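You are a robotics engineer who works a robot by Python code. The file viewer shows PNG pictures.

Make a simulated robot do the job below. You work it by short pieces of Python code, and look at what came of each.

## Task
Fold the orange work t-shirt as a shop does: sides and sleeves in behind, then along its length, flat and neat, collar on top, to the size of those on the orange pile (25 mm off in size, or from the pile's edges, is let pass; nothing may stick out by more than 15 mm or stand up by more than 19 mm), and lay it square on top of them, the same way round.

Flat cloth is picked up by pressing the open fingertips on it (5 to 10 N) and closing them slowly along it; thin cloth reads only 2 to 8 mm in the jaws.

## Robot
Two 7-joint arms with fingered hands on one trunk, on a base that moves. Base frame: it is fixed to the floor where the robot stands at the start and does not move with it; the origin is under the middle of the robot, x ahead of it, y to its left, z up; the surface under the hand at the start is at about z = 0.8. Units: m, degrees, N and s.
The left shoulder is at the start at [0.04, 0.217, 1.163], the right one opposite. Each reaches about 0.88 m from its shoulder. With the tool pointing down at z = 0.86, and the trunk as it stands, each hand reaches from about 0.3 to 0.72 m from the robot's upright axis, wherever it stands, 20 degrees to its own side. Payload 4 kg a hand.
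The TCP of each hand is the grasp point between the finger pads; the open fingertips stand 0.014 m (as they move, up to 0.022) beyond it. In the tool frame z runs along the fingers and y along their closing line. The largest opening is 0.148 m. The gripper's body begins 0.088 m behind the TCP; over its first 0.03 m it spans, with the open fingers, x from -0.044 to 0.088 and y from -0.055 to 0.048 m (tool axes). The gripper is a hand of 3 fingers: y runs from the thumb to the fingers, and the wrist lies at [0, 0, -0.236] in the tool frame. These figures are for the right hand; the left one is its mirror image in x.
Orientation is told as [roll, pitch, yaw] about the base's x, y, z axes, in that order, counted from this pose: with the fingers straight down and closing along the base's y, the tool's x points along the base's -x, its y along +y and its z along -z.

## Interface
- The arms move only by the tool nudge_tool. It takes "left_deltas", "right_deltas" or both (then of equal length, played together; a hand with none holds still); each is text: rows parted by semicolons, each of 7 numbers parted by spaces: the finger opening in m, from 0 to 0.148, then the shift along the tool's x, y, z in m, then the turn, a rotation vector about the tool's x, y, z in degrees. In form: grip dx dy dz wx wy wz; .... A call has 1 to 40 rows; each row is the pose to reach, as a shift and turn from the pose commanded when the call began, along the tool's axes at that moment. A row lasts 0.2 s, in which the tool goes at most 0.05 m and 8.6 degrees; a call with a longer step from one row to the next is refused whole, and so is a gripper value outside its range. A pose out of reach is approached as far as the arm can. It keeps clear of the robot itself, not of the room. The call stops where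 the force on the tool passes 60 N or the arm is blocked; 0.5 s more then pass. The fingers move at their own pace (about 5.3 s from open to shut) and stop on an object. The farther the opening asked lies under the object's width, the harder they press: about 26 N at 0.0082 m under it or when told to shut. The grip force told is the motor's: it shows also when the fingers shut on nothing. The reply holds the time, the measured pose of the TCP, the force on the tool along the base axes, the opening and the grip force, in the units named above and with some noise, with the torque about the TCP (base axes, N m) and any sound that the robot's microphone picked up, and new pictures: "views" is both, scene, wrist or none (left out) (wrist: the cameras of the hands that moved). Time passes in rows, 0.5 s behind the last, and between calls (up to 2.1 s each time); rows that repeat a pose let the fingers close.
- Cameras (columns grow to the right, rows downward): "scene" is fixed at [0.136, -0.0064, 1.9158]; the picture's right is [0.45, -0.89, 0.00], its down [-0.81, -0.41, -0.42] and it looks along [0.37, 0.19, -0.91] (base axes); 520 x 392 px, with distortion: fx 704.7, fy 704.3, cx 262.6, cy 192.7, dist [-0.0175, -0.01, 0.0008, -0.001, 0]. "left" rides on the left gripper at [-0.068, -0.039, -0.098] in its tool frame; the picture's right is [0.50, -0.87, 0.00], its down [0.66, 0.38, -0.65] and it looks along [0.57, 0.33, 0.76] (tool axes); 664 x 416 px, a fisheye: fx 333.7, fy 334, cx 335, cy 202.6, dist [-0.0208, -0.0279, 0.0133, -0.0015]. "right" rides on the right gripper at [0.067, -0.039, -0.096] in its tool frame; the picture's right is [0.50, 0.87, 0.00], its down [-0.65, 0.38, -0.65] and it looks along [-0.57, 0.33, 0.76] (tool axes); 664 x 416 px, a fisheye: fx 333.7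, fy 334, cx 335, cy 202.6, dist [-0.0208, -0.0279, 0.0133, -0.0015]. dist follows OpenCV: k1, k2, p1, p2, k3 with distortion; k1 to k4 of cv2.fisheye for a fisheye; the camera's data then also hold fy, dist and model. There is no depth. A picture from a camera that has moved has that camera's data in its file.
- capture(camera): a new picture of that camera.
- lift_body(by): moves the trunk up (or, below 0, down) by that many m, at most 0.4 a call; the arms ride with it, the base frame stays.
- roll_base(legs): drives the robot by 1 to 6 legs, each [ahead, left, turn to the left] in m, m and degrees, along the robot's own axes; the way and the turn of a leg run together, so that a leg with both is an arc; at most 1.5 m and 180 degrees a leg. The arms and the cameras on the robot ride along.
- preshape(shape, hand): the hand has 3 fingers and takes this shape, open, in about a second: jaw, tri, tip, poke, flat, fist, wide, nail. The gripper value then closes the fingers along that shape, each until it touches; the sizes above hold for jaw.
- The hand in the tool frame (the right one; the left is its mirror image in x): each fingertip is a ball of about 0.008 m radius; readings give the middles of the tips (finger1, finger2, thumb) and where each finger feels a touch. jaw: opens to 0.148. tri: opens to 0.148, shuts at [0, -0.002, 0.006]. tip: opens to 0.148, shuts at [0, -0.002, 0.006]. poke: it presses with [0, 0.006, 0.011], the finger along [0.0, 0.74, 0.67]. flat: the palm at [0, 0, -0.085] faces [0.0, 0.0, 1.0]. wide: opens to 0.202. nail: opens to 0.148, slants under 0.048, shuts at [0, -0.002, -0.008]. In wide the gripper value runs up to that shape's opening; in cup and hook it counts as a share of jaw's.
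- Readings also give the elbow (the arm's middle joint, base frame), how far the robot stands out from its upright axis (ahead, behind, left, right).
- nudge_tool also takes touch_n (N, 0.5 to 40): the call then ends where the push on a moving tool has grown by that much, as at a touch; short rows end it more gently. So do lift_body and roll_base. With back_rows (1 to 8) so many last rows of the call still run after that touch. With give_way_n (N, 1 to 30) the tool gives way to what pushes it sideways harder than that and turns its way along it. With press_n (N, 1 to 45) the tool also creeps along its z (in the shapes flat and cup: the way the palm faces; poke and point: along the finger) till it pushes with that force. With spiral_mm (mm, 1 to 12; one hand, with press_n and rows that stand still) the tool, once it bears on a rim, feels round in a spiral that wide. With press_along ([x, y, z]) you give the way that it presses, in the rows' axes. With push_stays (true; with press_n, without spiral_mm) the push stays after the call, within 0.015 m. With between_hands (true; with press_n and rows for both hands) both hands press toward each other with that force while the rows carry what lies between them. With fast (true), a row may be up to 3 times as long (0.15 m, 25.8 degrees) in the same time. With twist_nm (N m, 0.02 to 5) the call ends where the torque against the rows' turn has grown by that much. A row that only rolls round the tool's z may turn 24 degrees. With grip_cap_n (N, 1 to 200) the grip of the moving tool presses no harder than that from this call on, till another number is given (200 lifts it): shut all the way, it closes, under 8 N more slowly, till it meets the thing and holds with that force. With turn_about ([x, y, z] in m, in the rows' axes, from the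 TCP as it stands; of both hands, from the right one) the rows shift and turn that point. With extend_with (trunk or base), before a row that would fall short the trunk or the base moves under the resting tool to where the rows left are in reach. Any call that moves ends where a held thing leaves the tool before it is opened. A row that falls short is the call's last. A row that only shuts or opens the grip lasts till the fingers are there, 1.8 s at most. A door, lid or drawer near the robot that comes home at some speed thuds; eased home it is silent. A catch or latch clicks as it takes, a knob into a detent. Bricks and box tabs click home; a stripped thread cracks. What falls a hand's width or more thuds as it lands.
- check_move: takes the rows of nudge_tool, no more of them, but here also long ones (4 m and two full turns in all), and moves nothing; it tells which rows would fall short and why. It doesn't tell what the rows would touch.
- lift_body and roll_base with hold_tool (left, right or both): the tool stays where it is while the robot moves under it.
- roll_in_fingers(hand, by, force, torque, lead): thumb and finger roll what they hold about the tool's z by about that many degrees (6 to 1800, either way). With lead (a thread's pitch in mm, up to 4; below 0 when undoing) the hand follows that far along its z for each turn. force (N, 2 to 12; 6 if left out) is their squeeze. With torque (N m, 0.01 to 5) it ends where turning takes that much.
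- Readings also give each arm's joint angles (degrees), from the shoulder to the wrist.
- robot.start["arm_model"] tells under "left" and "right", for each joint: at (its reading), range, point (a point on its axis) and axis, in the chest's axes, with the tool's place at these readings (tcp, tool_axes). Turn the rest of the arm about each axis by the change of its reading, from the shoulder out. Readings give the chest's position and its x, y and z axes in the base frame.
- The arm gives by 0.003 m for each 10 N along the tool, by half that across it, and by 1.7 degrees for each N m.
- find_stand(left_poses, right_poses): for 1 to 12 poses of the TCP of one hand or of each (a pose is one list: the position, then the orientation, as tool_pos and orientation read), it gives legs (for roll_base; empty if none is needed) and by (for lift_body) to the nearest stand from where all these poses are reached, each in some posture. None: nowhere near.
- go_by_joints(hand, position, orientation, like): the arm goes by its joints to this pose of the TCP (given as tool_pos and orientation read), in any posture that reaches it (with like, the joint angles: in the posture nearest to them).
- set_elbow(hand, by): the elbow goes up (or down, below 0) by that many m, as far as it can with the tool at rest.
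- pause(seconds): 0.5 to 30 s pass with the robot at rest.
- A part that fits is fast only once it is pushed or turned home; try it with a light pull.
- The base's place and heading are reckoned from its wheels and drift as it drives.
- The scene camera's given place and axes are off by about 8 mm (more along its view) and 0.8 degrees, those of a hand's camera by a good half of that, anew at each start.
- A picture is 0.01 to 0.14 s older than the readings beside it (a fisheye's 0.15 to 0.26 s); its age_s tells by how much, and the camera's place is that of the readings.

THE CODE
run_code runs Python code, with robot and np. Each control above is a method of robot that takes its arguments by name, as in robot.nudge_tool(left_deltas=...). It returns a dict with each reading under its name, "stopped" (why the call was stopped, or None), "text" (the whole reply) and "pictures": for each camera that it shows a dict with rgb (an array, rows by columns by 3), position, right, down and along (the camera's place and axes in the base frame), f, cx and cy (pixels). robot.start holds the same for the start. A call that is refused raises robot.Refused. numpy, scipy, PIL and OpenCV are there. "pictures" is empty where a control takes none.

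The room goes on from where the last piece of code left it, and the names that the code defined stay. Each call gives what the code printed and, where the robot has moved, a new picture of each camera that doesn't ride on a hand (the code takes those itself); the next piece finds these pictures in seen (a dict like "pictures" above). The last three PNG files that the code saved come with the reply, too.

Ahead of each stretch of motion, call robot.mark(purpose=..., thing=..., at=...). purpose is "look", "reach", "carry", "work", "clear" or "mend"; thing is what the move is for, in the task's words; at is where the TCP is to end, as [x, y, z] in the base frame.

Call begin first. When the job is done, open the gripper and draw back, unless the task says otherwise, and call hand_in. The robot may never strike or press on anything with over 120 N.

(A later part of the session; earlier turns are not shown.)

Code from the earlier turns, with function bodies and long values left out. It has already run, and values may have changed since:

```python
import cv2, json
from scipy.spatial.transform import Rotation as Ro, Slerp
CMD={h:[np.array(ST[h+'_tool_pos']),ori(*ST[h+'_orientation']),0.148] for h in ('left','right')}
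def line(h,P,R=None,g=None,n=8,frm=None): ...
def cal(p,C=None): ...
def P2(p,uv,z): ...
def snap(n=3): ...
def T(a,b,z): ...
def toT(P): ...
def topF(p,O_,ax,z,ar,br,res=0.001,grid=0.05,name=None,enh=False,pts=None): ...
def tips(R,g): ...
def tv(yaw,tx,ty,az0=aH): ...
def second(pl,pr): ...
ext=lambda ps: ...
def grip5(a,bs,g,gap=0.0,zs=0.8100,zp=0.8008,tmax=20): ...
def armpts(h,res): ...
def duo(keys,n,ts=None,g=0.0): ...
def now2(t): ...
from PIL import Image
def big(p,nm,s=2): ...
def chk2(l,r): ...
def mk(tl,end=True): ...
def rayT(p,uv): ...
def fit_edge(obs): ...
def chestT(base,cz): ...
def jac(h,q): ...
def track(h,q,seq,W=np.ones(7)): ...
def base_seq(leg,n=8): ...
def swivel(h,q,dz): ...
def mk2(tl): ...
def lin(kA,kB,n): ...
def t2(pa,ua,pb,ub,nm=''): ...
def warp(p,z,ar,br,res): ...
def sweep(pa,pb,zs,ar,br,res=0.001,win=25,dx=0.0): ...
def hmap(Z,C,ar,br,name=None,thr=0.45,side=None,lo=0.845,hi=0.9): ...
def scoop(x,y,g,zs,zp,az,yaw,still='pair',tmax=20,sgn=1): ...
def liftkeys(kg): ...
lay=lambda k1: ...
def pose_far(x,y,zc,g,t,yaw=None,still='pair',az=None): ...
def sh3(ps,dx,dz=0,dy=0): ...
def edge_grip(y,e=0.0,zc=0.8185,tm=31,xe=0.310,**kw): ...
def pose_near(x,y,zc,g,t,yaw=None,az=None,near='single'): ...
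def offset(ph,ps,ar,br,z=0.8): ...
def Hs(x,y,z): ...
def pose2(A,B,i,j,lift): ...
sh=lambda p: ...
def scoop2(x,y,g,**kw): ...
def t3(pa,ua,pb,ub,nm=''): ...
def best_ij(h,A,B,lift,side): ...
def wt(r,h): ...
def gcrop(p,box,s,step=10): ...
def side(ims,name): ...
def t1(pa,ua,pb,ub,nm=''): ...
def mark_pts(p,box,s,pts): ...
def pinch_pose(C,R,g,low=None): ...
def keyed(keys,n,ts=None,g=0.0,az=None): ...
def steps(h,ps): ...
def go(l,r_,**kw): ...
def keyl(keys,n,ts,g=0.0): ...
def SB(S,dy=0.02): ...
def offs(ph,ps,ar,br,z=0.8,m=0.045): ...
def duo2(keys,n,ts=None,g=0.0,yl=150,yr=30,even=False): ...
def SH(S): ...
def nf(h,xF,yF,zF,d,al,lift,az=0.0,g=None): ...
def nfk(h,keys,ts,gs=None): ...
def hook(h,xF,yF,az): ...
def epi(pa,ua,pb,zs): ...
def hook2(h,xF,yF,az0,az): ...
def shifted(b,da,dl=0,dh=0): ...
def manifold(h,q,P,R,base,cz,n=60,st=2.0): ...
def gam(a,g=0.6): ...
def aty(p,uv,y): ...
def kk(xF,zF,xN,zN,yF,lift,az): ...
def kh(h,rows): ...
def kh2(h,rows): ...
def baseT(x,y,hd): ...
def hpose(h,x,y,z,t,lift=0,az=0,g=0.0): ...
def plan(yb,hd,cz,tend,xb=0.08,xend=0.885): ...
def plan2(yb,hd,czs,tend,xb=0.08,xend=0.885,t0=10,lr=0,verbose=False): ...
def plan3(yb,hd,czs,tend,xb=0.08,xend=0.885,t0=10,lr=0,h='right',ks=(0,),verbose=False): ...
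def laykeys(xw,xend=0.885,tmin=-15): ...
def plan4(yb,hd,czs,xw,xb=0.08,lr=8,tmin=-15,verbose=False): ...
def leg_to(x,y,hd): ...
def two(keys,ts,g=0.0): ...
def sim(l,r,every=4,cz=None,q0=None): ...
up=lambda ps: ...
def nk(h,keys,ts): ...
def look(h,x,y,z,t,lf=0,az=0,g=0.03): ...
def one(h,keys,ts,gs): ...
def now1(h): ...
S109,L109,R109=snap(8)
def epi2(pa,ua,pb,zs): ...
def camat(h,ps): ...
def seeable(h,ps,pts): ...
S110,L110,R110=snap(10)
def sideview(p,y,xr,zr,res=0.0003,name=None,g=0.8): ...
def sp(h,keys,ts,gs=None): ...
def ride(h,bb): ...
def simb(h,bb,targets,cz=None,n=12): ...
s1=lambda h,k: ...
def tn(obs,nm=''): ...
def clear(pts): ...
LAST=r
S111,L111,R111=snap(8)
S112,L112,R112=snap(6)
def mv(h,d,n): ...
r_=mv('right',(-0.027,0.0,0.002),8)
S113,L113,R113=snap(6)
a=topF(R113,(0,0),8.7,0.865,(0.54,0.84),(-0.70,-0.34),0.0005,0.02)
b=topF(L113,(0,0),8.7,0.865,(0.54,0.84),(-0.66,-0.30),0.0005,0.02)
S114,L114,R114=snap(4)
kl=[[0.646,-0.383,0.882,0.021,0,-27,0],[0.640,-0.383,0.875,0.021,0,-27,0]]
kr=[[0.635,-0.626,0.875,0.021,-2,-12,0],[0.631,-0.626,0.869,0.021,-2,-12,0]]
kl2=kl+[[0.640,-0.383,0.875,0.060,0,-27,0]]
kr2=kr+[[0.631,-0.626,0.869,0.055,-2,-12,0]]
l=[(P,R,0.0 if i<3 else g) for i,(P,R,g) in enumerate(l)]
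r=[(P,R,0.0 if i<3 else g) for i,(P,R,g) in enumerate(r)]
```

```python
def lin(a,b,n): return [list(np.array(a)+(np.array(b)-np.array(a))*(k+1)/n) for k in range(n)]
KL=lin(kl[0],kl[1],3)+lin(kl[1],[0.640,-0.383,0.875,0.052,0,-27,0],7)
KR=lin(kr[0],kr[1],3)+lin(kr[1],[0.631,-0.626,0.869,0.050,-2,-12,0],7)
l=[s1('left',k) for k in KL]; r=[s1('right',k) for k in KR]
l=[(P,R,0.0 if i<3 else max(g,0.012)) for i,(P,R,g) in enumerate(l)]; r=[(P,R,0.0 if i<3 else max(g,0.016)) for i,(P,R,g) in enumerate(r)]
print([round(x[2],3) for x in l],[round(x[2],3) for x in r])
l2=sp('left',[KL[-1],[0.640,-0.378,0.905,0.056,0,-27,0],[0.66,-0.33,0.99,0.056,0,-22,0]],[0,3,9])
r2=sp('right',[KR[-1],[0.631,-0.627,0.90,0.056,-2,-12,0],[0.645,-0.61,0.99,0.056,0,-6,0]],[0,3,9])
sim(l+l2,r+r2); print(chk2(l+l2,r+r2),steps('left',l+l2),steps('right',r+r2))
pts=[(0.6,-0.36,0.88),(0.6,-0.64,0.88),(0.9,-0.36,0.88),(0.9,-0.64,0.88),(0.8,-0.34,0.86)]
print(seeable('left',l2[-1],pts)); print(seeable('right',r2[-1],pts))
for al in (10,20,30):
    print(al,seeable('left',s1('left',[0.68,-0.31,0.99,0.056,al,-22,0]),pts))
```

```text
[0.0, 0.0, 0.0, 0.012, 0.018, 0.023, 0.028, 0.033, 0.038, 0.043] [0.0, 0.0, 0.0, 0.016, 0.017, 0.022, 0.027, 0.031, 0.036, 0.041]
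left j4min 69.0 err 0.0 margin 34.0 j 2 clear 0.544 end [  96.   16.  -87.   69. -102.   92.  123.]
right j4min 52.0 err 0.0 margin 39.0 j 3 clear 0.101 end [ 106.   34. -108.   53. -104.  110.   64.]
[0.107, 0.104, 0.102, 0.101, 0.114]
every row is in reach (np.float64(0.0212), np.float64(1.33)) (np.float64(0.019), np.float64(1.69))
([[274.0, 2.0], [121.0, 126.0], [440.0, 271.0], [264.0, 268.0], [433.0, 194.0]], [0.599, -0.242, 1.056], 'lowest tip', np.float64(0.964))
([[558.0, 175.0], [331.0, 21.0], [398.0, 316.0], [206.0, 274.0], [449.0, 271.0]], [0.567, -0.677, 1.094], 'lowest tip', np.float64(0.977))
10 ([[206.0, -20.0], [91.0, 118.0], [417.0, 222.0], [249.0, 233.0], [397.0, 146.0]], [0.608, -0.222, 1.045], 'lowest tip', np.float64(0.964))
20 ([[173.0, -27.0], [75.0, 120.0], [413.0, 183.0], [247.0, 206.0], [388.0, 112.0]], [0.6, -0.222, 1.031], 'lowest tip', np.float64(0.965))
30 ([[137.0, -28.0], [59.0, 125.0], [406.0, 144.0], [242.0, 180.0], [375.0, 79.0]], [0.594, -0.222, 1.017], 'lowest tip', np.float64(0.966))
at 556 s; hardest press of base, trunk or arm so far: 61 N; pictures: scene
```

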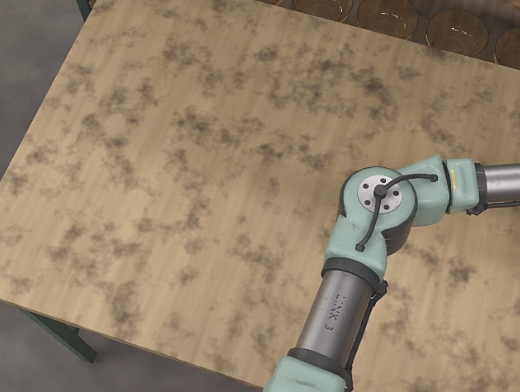

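```python
robot.mark(purpose="clear",thing="orange t-shirt",at=[float(v) for v in l[-1][0]])
res=go(l,r,grip_cap_n=8)
S115,L115,R115=snap(3); big(L115,'a'); big(R115,'b')
```

```text
t 559.5 stopped None
left [0.6879, -0.2652, 0.8744] [27.2, 0.3, -171.3] F [0.2, -0.8, 1.2] gap 0.0445 gf 0.0 q [82.9, 13.3, -85.9, 72.5, -107.7, 77.1, 131.8]
   tips [[-0.0264, 0.0144, 0.0063], [0.0257, 0.0151, 0.0065], [0.0001, -0.0304, 0.0062]] elbow [0.492, 0.06, 1.089]
right [0.7201, -0.5395, 0.8777] [12.5, 1.4, 8.5] F [-4.7, 1.9, 11.0] gap 0.0409 gf 0.1 q [93.1, 38.3, -103.0, 52.9, -99.1, 99.3, 64.8]
   tips [[0.0251, 0.0147, 0.0064], [-0.0246, 0.0148, 0.0074], [0.0, -0.0282, 0.0057]] elbow [0.456, -0.633, 1.142]
base [0.1038, -0.2199, 1.6] chest [0.1034, -0.2228, 1.131]
   left joints allow a turn about the tool's z of [300.0, -40.0]
   right joints allow a turn about the tool's z of [110.0, -230.0]
   hardest press of base, trunk or arm so far 61 N
   stops so far 1
at 560 s; hardest press of base, trunk or arm so far: 61 N; pictures: scene, a.png, b.png
```

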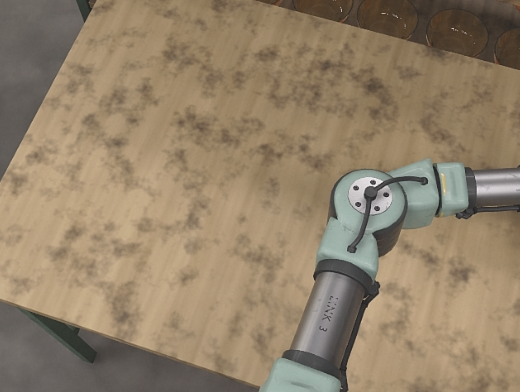

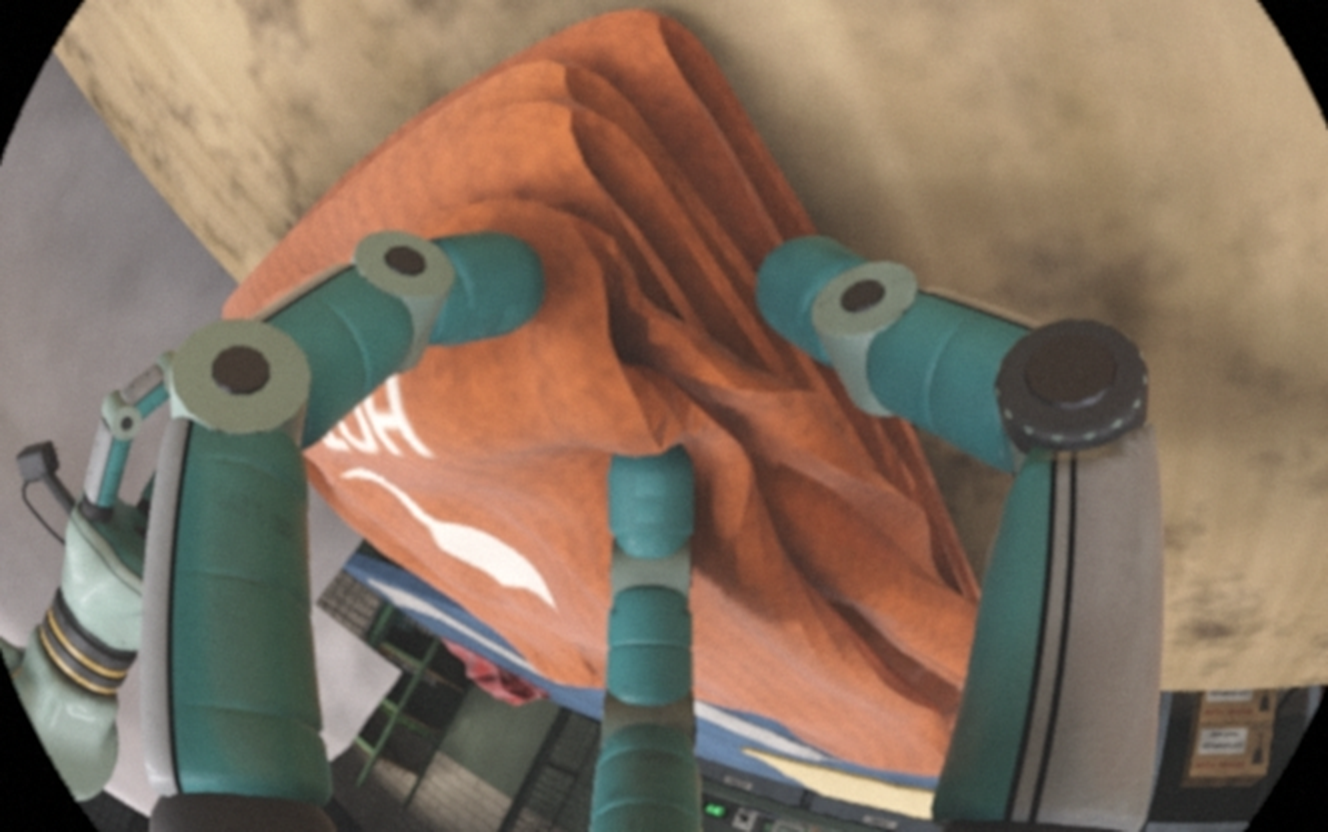

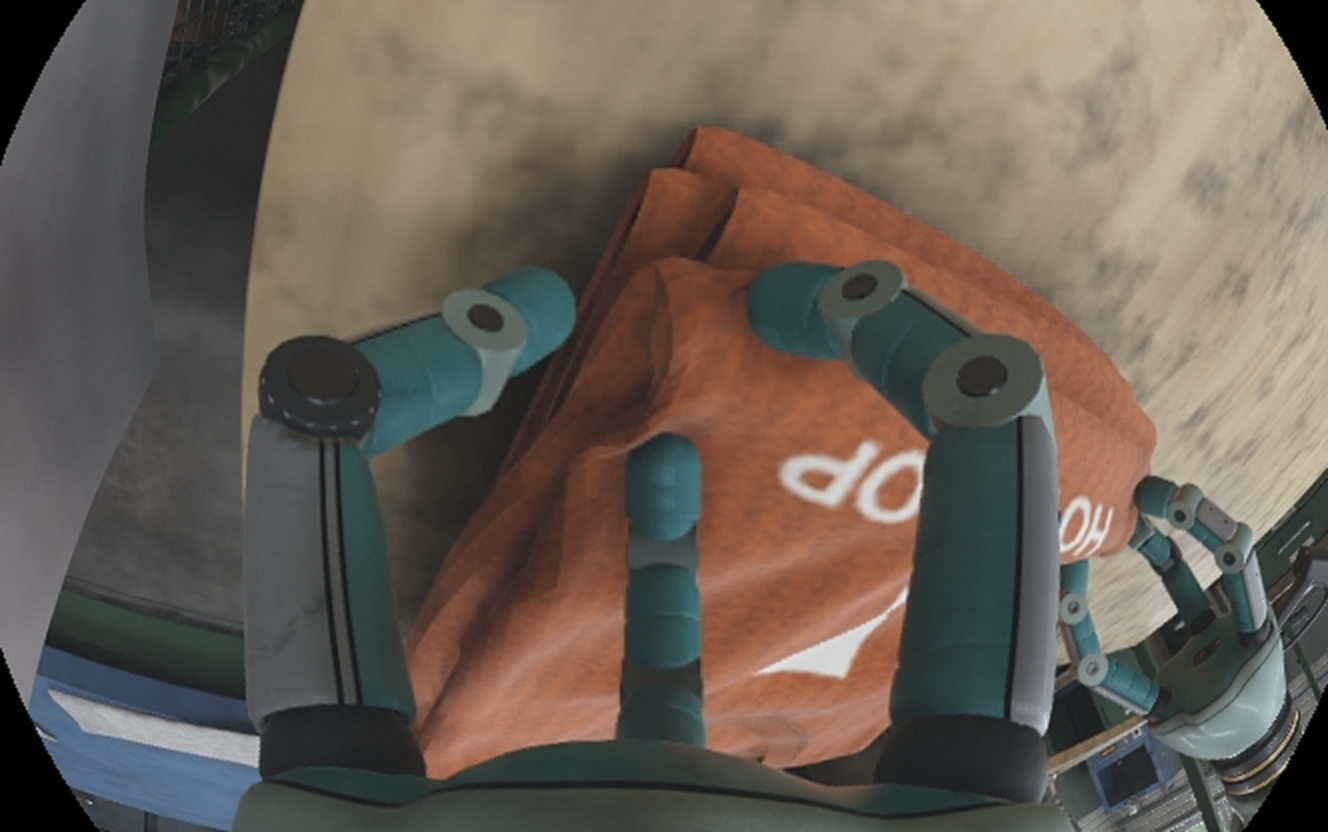

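```python
KL2=lin(KL[-1],[0.640,-0.383,0.873,0.072,0,-27,0],4)
l1=[s1('left',k) for k in KL2]
l2=sp('left',[KL2[-1],[0.643,-0.380,0.905,0.078,0,-27,0],[0.655,-0.335,1.01,0.105,0,-20,0]],[0,3,10])
r1=sp('right',[KR[-1],[0.631,-0.627,0.885,0.056,-2,-12,0],[0.632,-0.626,0.92,0.07,-2,-10,0],[0.645,-0.61,1.01,0.105,0,-4,0]],[0,4,7,14])
sim(l1+l2,r1); print([round(x[2],3) for x in l1+l2])
robot.mark(purpose="clear",thing="orange t-shirt",at=[float(v) for v in l2[-1][0]])
res=go(l1+l2,r1)
S116,L116,R116=snap(4); big(L116,'a'); big(R116,'b')
```

```text
left j4min 70.0 err 0.0 margin 36.0 j 2 clear 0.553 end [  99.   16.  -88.   70. -102.   95.  122.]
right j4min 50.0 err 0.0 margin 37.0 j 3 clear 0.101 end [ 109.   33. -110.   50. -105.  113.   61.]
[0.102, 0.101, 0.109, 0.127]
[0.049, 0.055, 0.061, 0.067, 0.068, 0.071, 0.074, 0.077, 0.08, 0.084, 0.089, 0.094, 0.099, 0.105]
t 564.5 stopped None
left [0.6932, -0.2021, 1.0055] [20.0, 0.0, -171.3] F [-0.4, 0.2, -1.1] gap 0.1016 gf 0.1 q [99.5, 16.7, -88.1, 70.7, -102.5, 95.2, 122.8]
   tips [[-0.0517, 0.0302, 0.0053], [0.0526, 0.03, 0.0062], [-0.0001, -0.0593, 0.006]] elbow [0.4859, 0.081, 1.192]
right [0.7366, -0.5337, 1.0079] [3.4, 0.7, 8.6] F [0.2, 0.9, -0.8] gap 0.1014 gf 0.1 q [108.6, 31.9, -110.4, 49.5, -105.2, 113.1, 61.1]
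   tips [[0.0514, 0.0294, 0.0063], [-0.0521, 0.0299, 0.0061], [-0.0004, -0.0606, 0.006]] elbow [0.461, -0.598, 1.226]
base [0.1038, -0.2199, 1.6] chest [0.1061, -0.2231, 1.131]
   left joints allow a turn about the tool's z of [290.0, -50.0]
   right joints allow a turn about the tool's z of [110.0, -230.0]
   hardest press of base, trunk or arm so far 61 N
   stops so far 1
at 565 s; hardest press of base, trunk or arm so far: 61 N; pictures: scene, a.png, b.png
```

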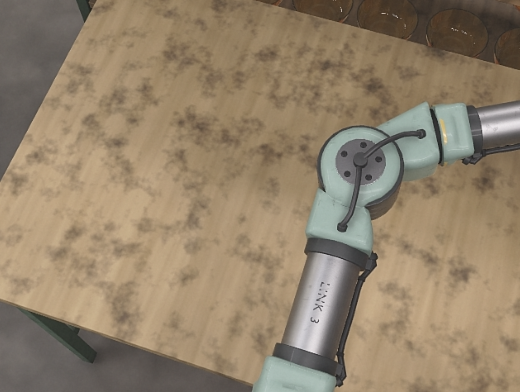

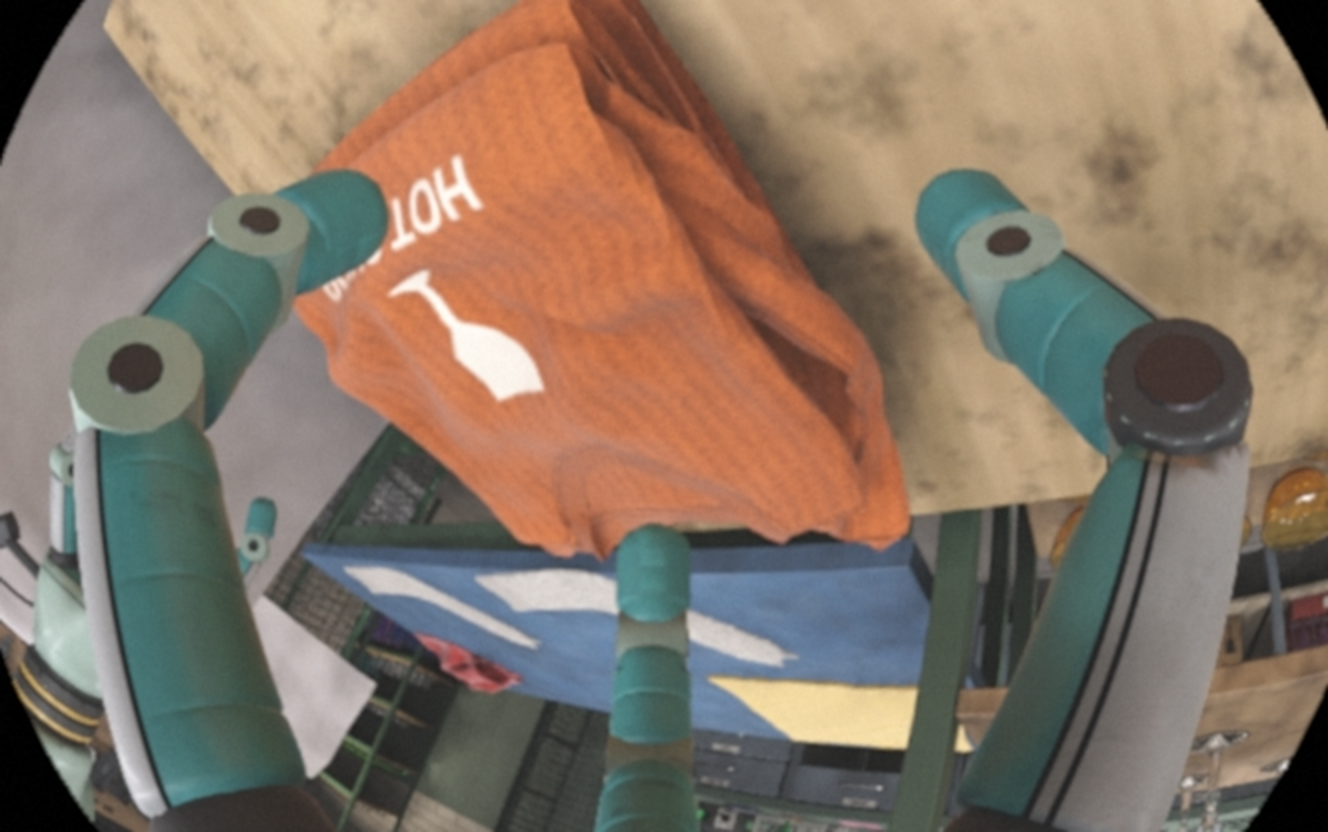

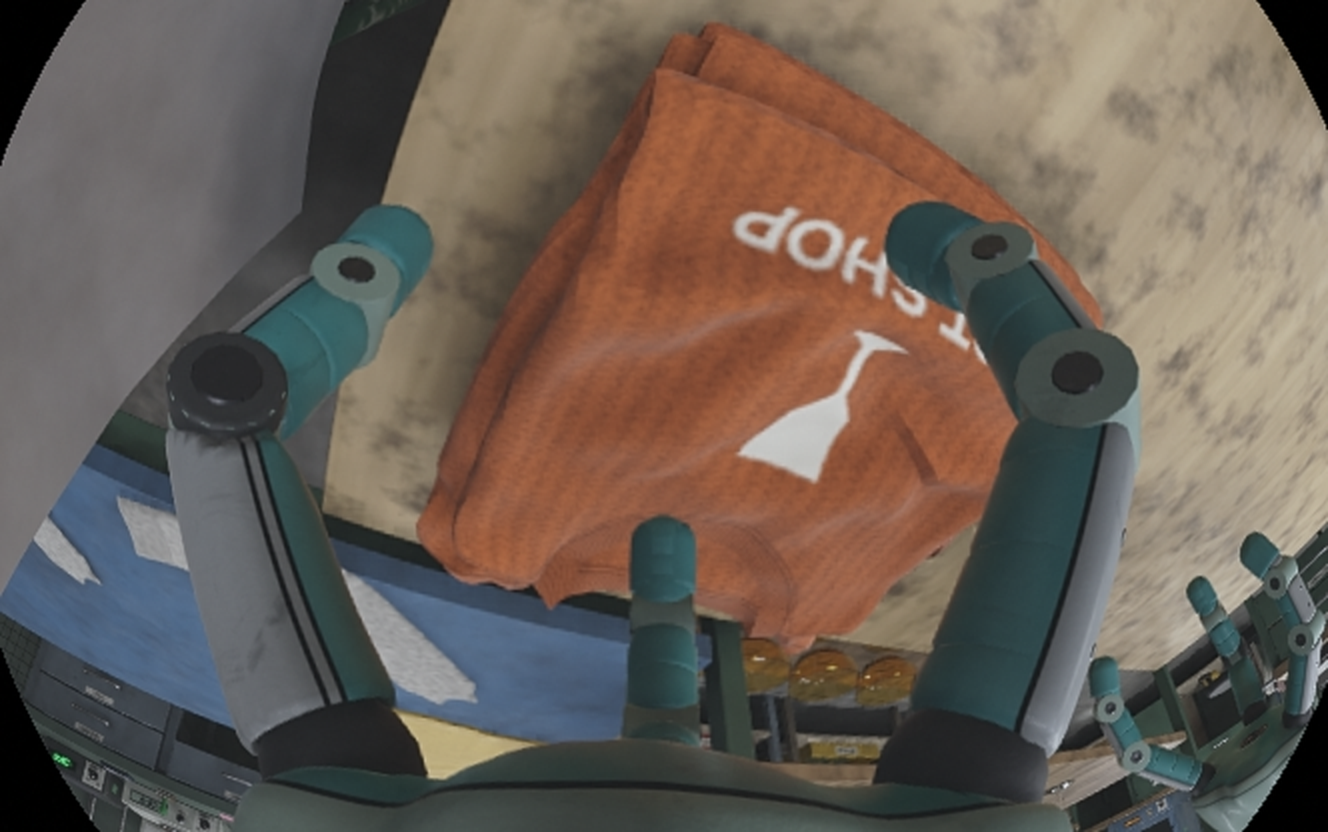

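```python
a=topF(L116,(0,0),8.7,0.875,(0.54,0.98),(-0.70,-0.29),0.0006,0.05); b=topF(R116,(0,0),8.7,0.875,(0.54,0.98),(-0.70,-0.29),0.0006,0.05)
side([a,b],'a.png')
print(toT(cal(L116)['position']),toT(cal(R116)['position']))
```

```text
[ 0.59285456 -0.23627742  1.0747608 ] [ 0.5711006  -0.68432252  1.11084056]
at 565 s; hardest press of base, trunk or arm so far: 61 N; pictures: a.png
```

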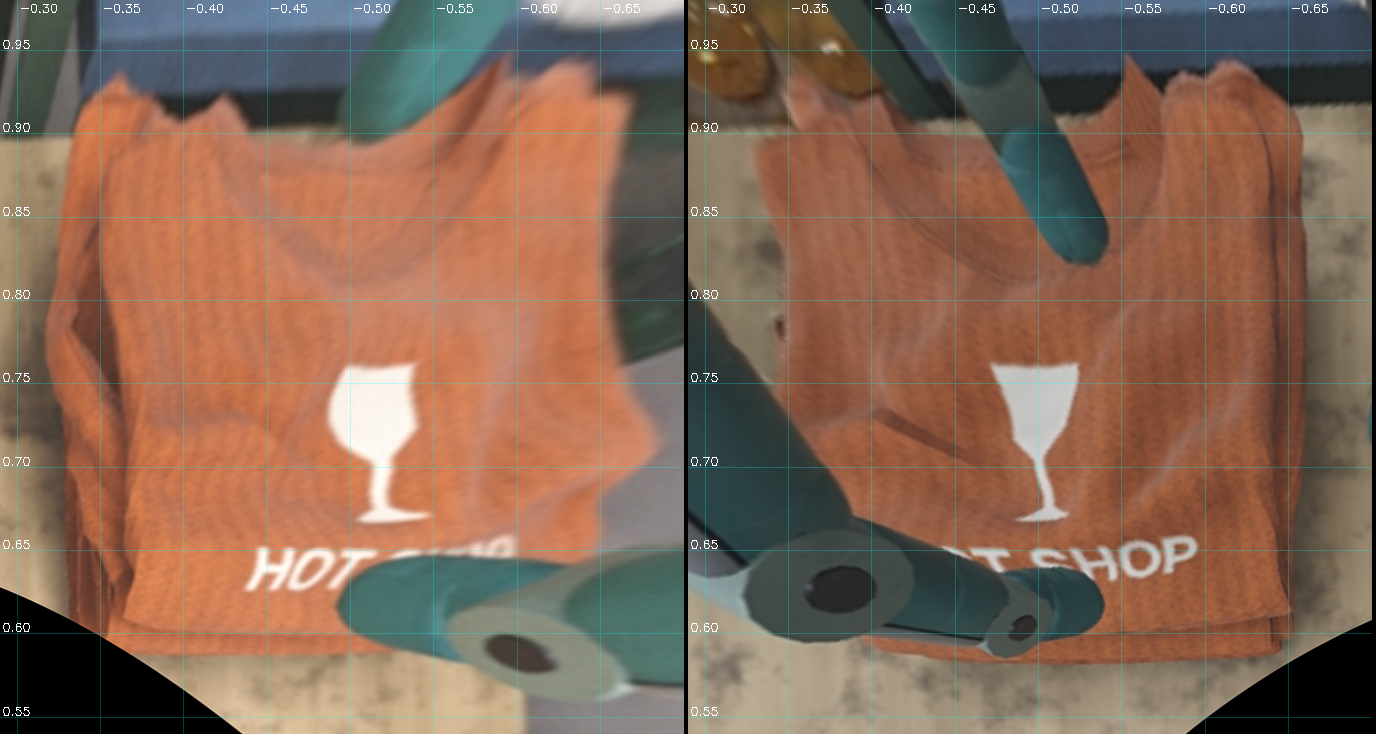

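```python
ar,br=(0.56,0.96),(-0.68,-0.31)
Z,C=sweep(L116,R116,np.arange(0.845,0.915,0.001),ar,br,win=27)
hmap(Z,C,ar,br,'a.png',thr=0.3,side=topF(R116,(0,0),8.7,0.885,ar,br,0.001,0.05),lo=0.85,hi=0.91)
side([gcrop(L116,(250,0,480,300),4)],'b.png'); side([gcrop(R116,(190,0,440,330),4)],'c.png')
```

```text
at 565 s; hardest press of base, trunk or arm so far: 61 N; pictures: a.png, b.png, c.png
```

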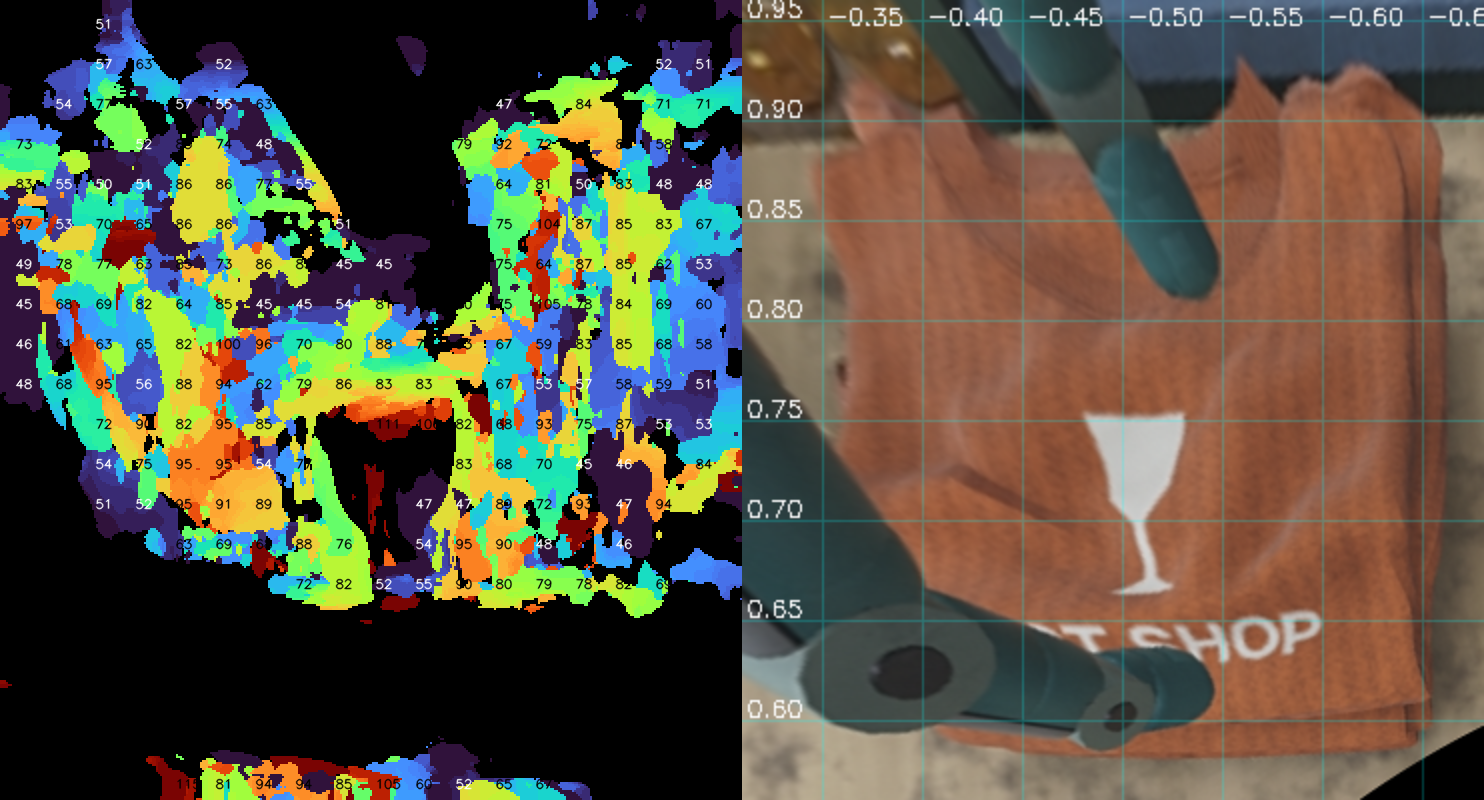

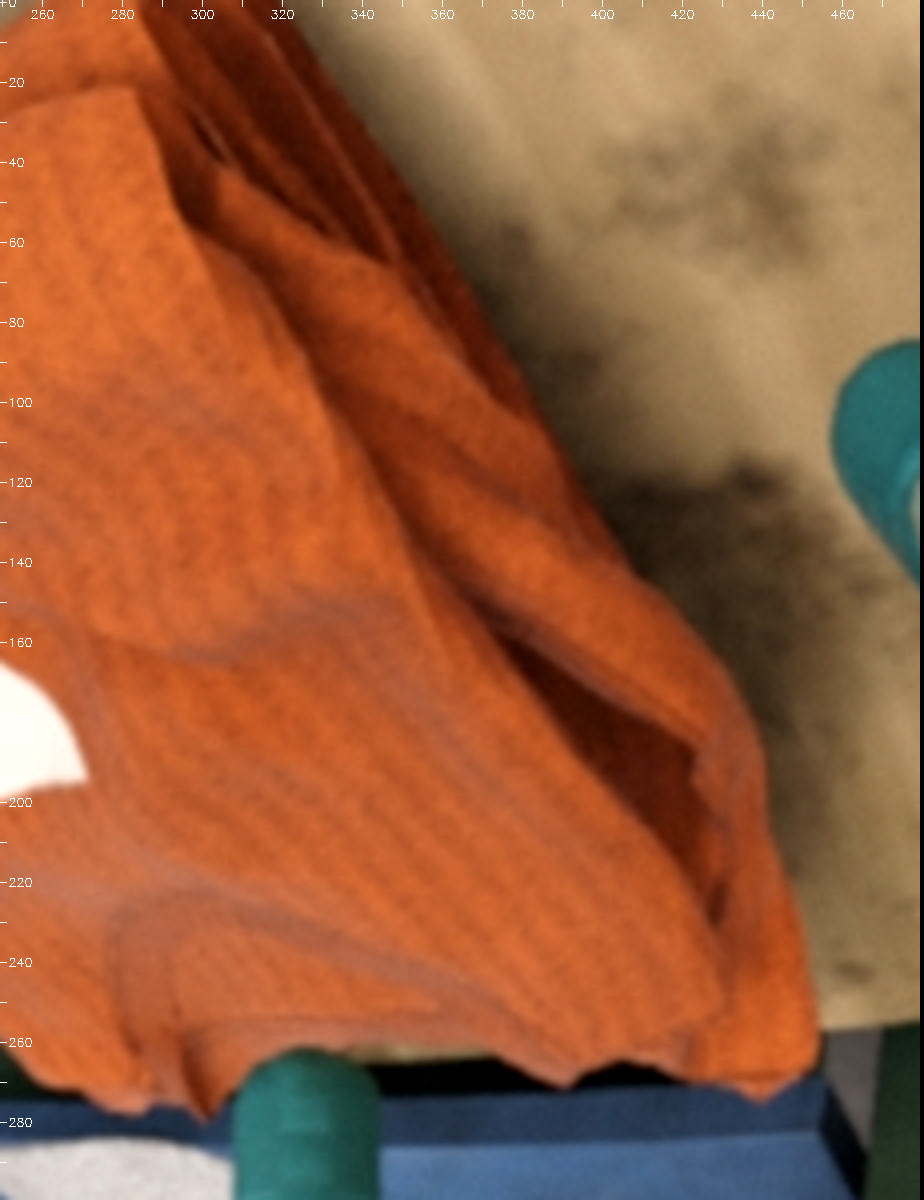

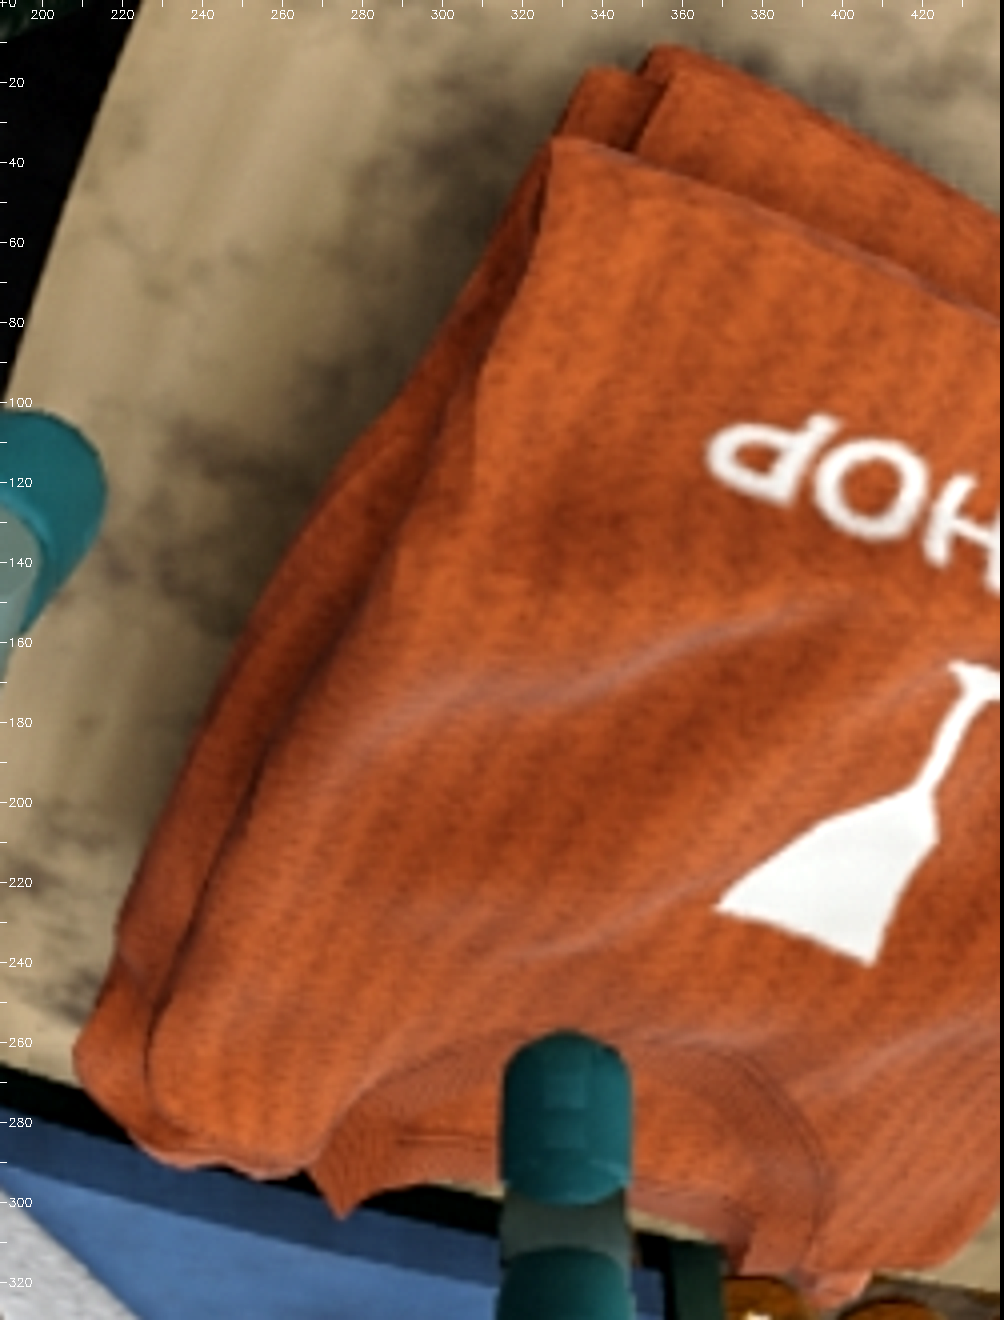

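```python
for n in range(105,117):
    for s in 'LR':
        p=globals().get(f'{s}{n}')
        if p is not None: print(s,n,toT(cal(p)['position']).round(3),toT(np.array(cal(p)['along'])).round(2))
ims=[np.asarray(Image.fromarray(globals()[f'L{n}']['rgb'])) for n in (108,109,110,111) if f'L{n}' in globals()]
Image.fromarray(np.vstack([np.hstack(ims[:2]),np.hstack(ims[2:4])])).save('a.png')
```

```text
L 105 [ 0.632 -0.348  1.148] [ 0.59 -0.19 -0.79]
R 105 [ 0.627 -0.658  1.164] [ 0.56  0.24 -0.79]
L 106 [ 0.674 -0.358  1.075] [ 0.77 -0.18 -0.61]
R 106 [ 0.664 -0.665  1.086] [ 0.75  0.24 -0.62]
L 107 [ 0.749 -0.355  0.929] [ 0.95 -0.17 -0.27]
R 107 [ 0.737 -0.661  0.932] [ 0.93  0.25 -0.28]
L 108 [ 0.787 -0.347  0.938] [ 0.97 -0.22  0.11]
R 108 [ 0.778 -0.666  0.933] [0.96 0.27 0.09]
L 109 [ 0.544 -0.313  1.215] [ 0.41 -0.33 -0.85]
R 109 [ 0.542 -0.644  1.237] [ 0.37  0.31 -0.88]
L 110 [ 0.535 -0.151  0.908] [ 0.44 -0.87 -0.23]
R 110 [ 0.541 -0.643  1.237] [ 0.37  0.31 -0.88]
L 111 [ 0.619 -0.286  0.998] [ 0.58 -0.66 -0.48]
R 111 [ 0.586 -0.693  1.047] [ 0.55  0.44 -0.71]
L 112 [ 0.62  -0.299  0.944] [ 0.58 -0.64 -0.51]
R 112 [ 0.588 -0.695  0.975] [ 0.55  0.47 -0.69]
L 113 [ 0.585 -0.298  0.945] [ 0.58 -0.64 -0.51]
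R 113 [ 0.561 -0.694  0.976] [ 0.55  0.47 -0.69]
L 114 [ 0.585 -0.298  0.945] [ 0.58 -0.64 -0.51]
R 114 [ 0.561 -0.694  0.976] [ 0.55  0.47 -0.69]
L 115 [ 0.578 -0.29   0.934] [ 0.58 -0.64 -0.51]
R 115 [ 0.555 -0.703  0.973] [ 0.55  0.47 -0.68]
L 116 [ 0.593 -0.236  1.075] [ 0.57 -0.57 -0.59]
R 116 [ 0.571 -0.684  1.111] [ 0.56  0.36 -0.75]
at 565 s; hardest press of base, trunk or arm so far: 61 N; pictures: a.png
```

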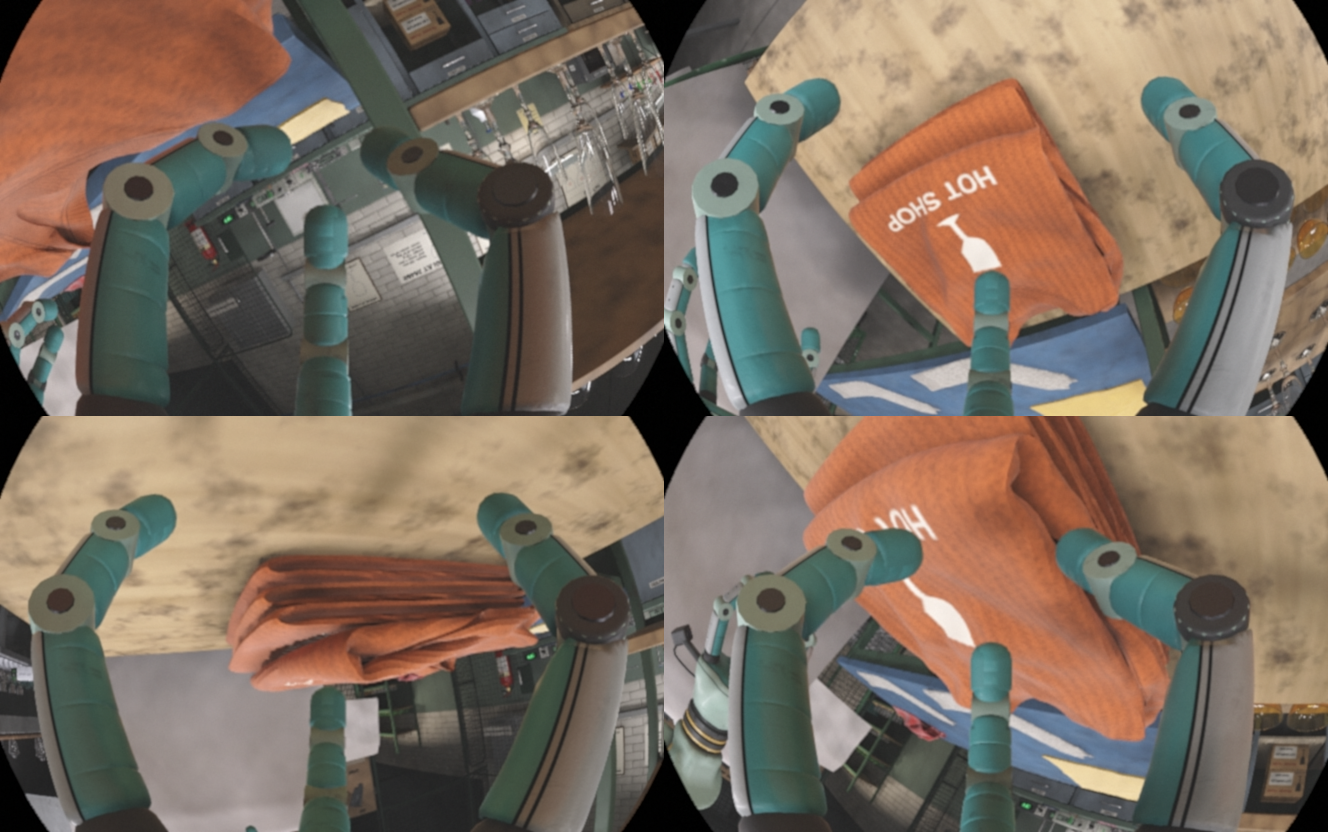

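```python
a=sideview(L110,-0.35,(0.56,0.98),(0.79,0.92),0.0003)
b=sideview(L115,-0.35,(0.56,0.98),(0.79,0.92),0.0003)
c=sideview(L116,-0.35,(0.56,0.98),(0.79,0.92),0.0003)
Image.fromarray(np.vstack([a,c])).save('a.png')
side([topF(L109,(0,0),8.7,0.865,(0.56,0.98),(-0.45,-0.29),0.0005,0.02,enh=True),topF(L111,(0,0),8.7,0.865,(0.56,0.98),(-0.45,-0.29),0.0005,0.02,enh=True),topF(L113,(0,0),8.7,0.865,(0.56,0.98),(-0.45,-0.29),0.0005,0.02,enh=True),topF(L116,(0,0),8.7,0.865,(0.56,0.98),(-0.45,-0.29),0.0005,0.02,enh=True)],'b.png')
```

```text
at 565 s; hardest press of base, trunk or arm so far: 61 N; pictures: a.png, b.png
```

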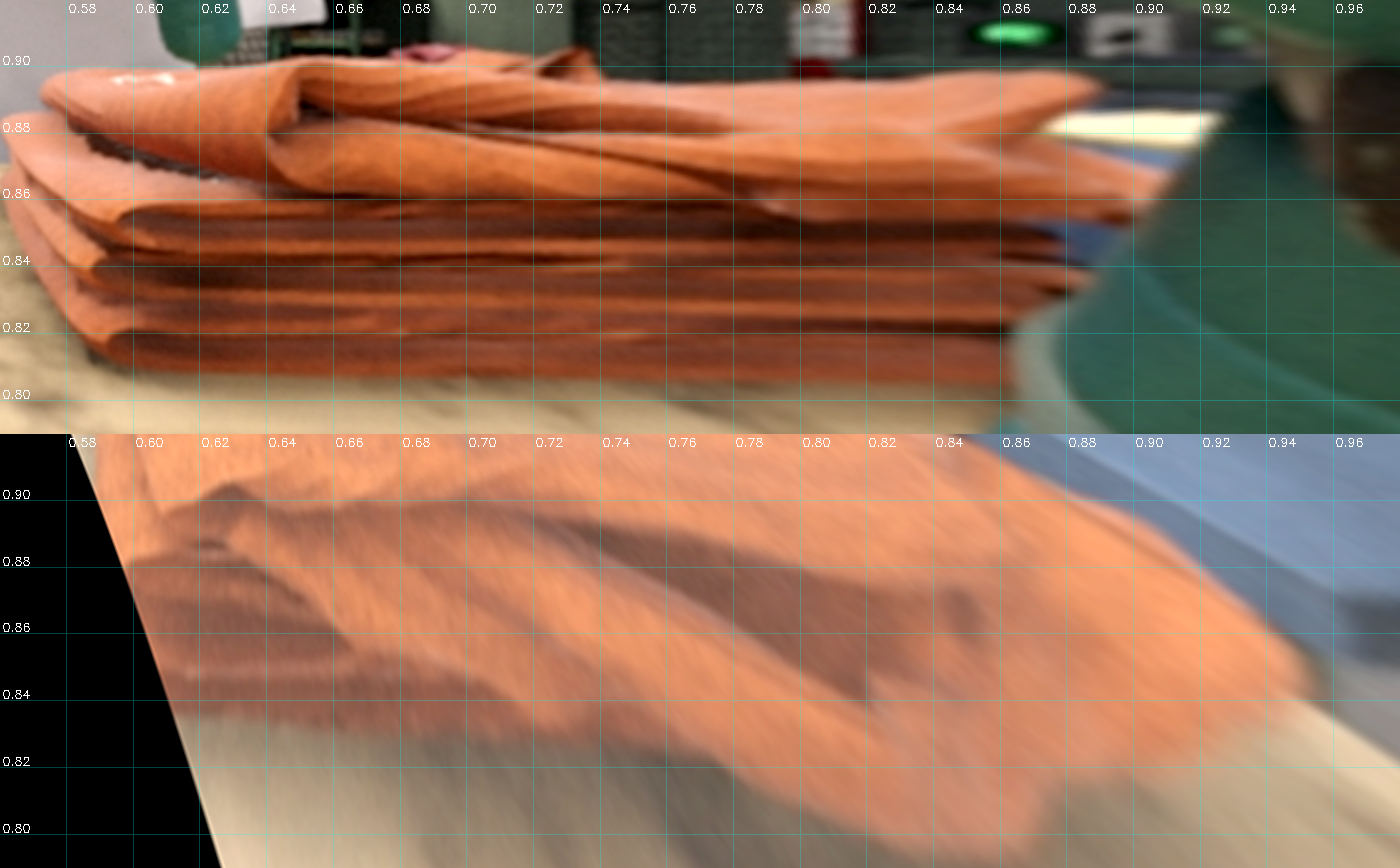

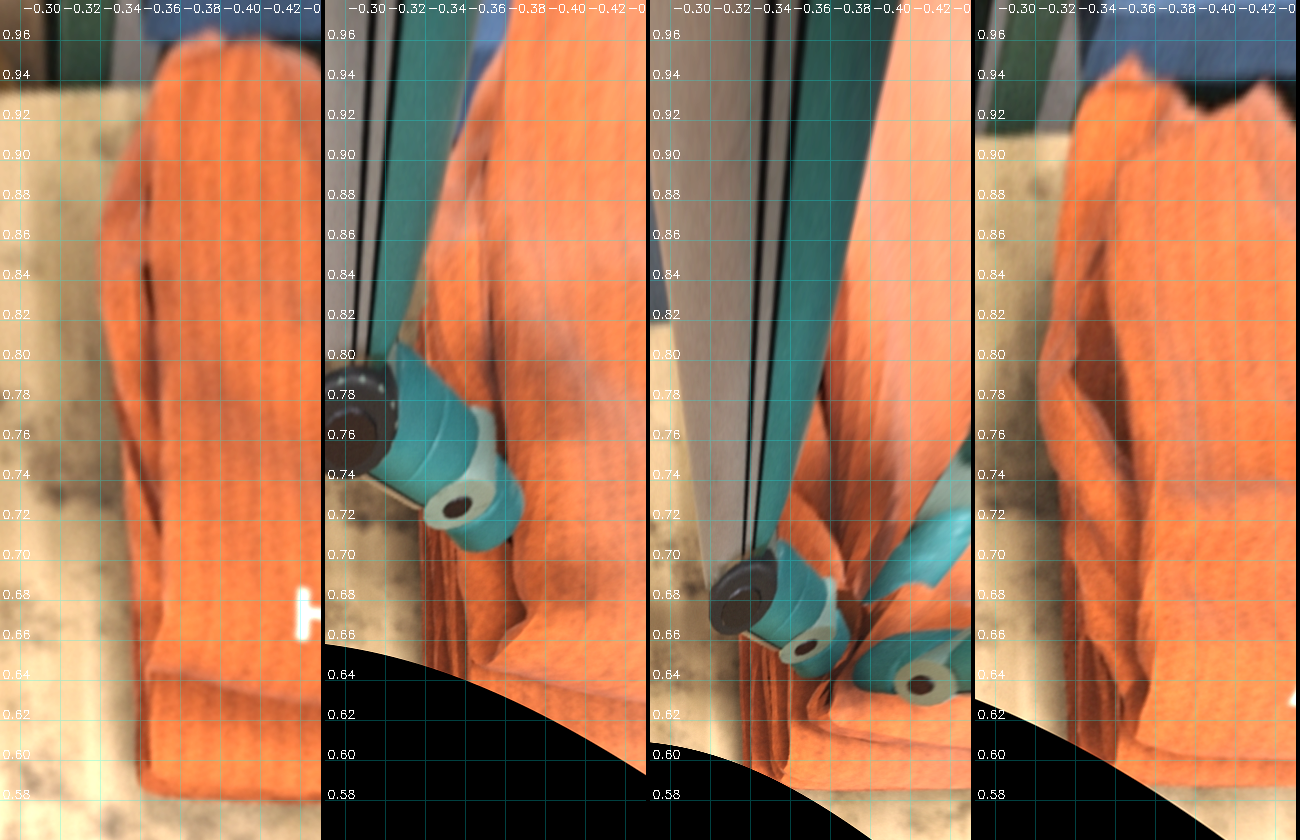

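```python
ns=[n for n in range(60,105) if f'S{n}' in globals()]
print(ns)
def sheet(ns,name,w=6,s=0.55):
    ims=[]
    for n in ns:
        im=cv2.resize(np.clip(globals()[f'S{n}']['rgb'],0,255).astype(np.uint8),None,fx=s,fy=s,interpolation=cv2.INTER_AREA); cv2.putText(im,str(n),(3,15),0,0.6,(255,255,255),2); ims.append(im)
    while len(ims)%w: ims.append(np.zeros_like(ims[0]))
    Image.fromarray(np.vstack([np.hstack(ims[i:i+w]) for i in range(0,len(ims),w)])).save(name)
sheet(ns[:24],'a.png'); sheet(ns[24:],'b.png')
```

```text
[60, 61, 62, 63, 64, 65, 66, 67, 68, 69, 70, 71, 72, 73, 74, 75, 76, 77, 78, 79, 80, 81, 82, 83, 84, 85, 86, 87, 88, 89, 90, 91, 92, 93, 94, 95, 96, 97, 98, 99, 100, 101, 102, 103, 104]
at 565 s; hardest press of base, trunk or arm so far: 61 N; pictures: a.png, b.png
```

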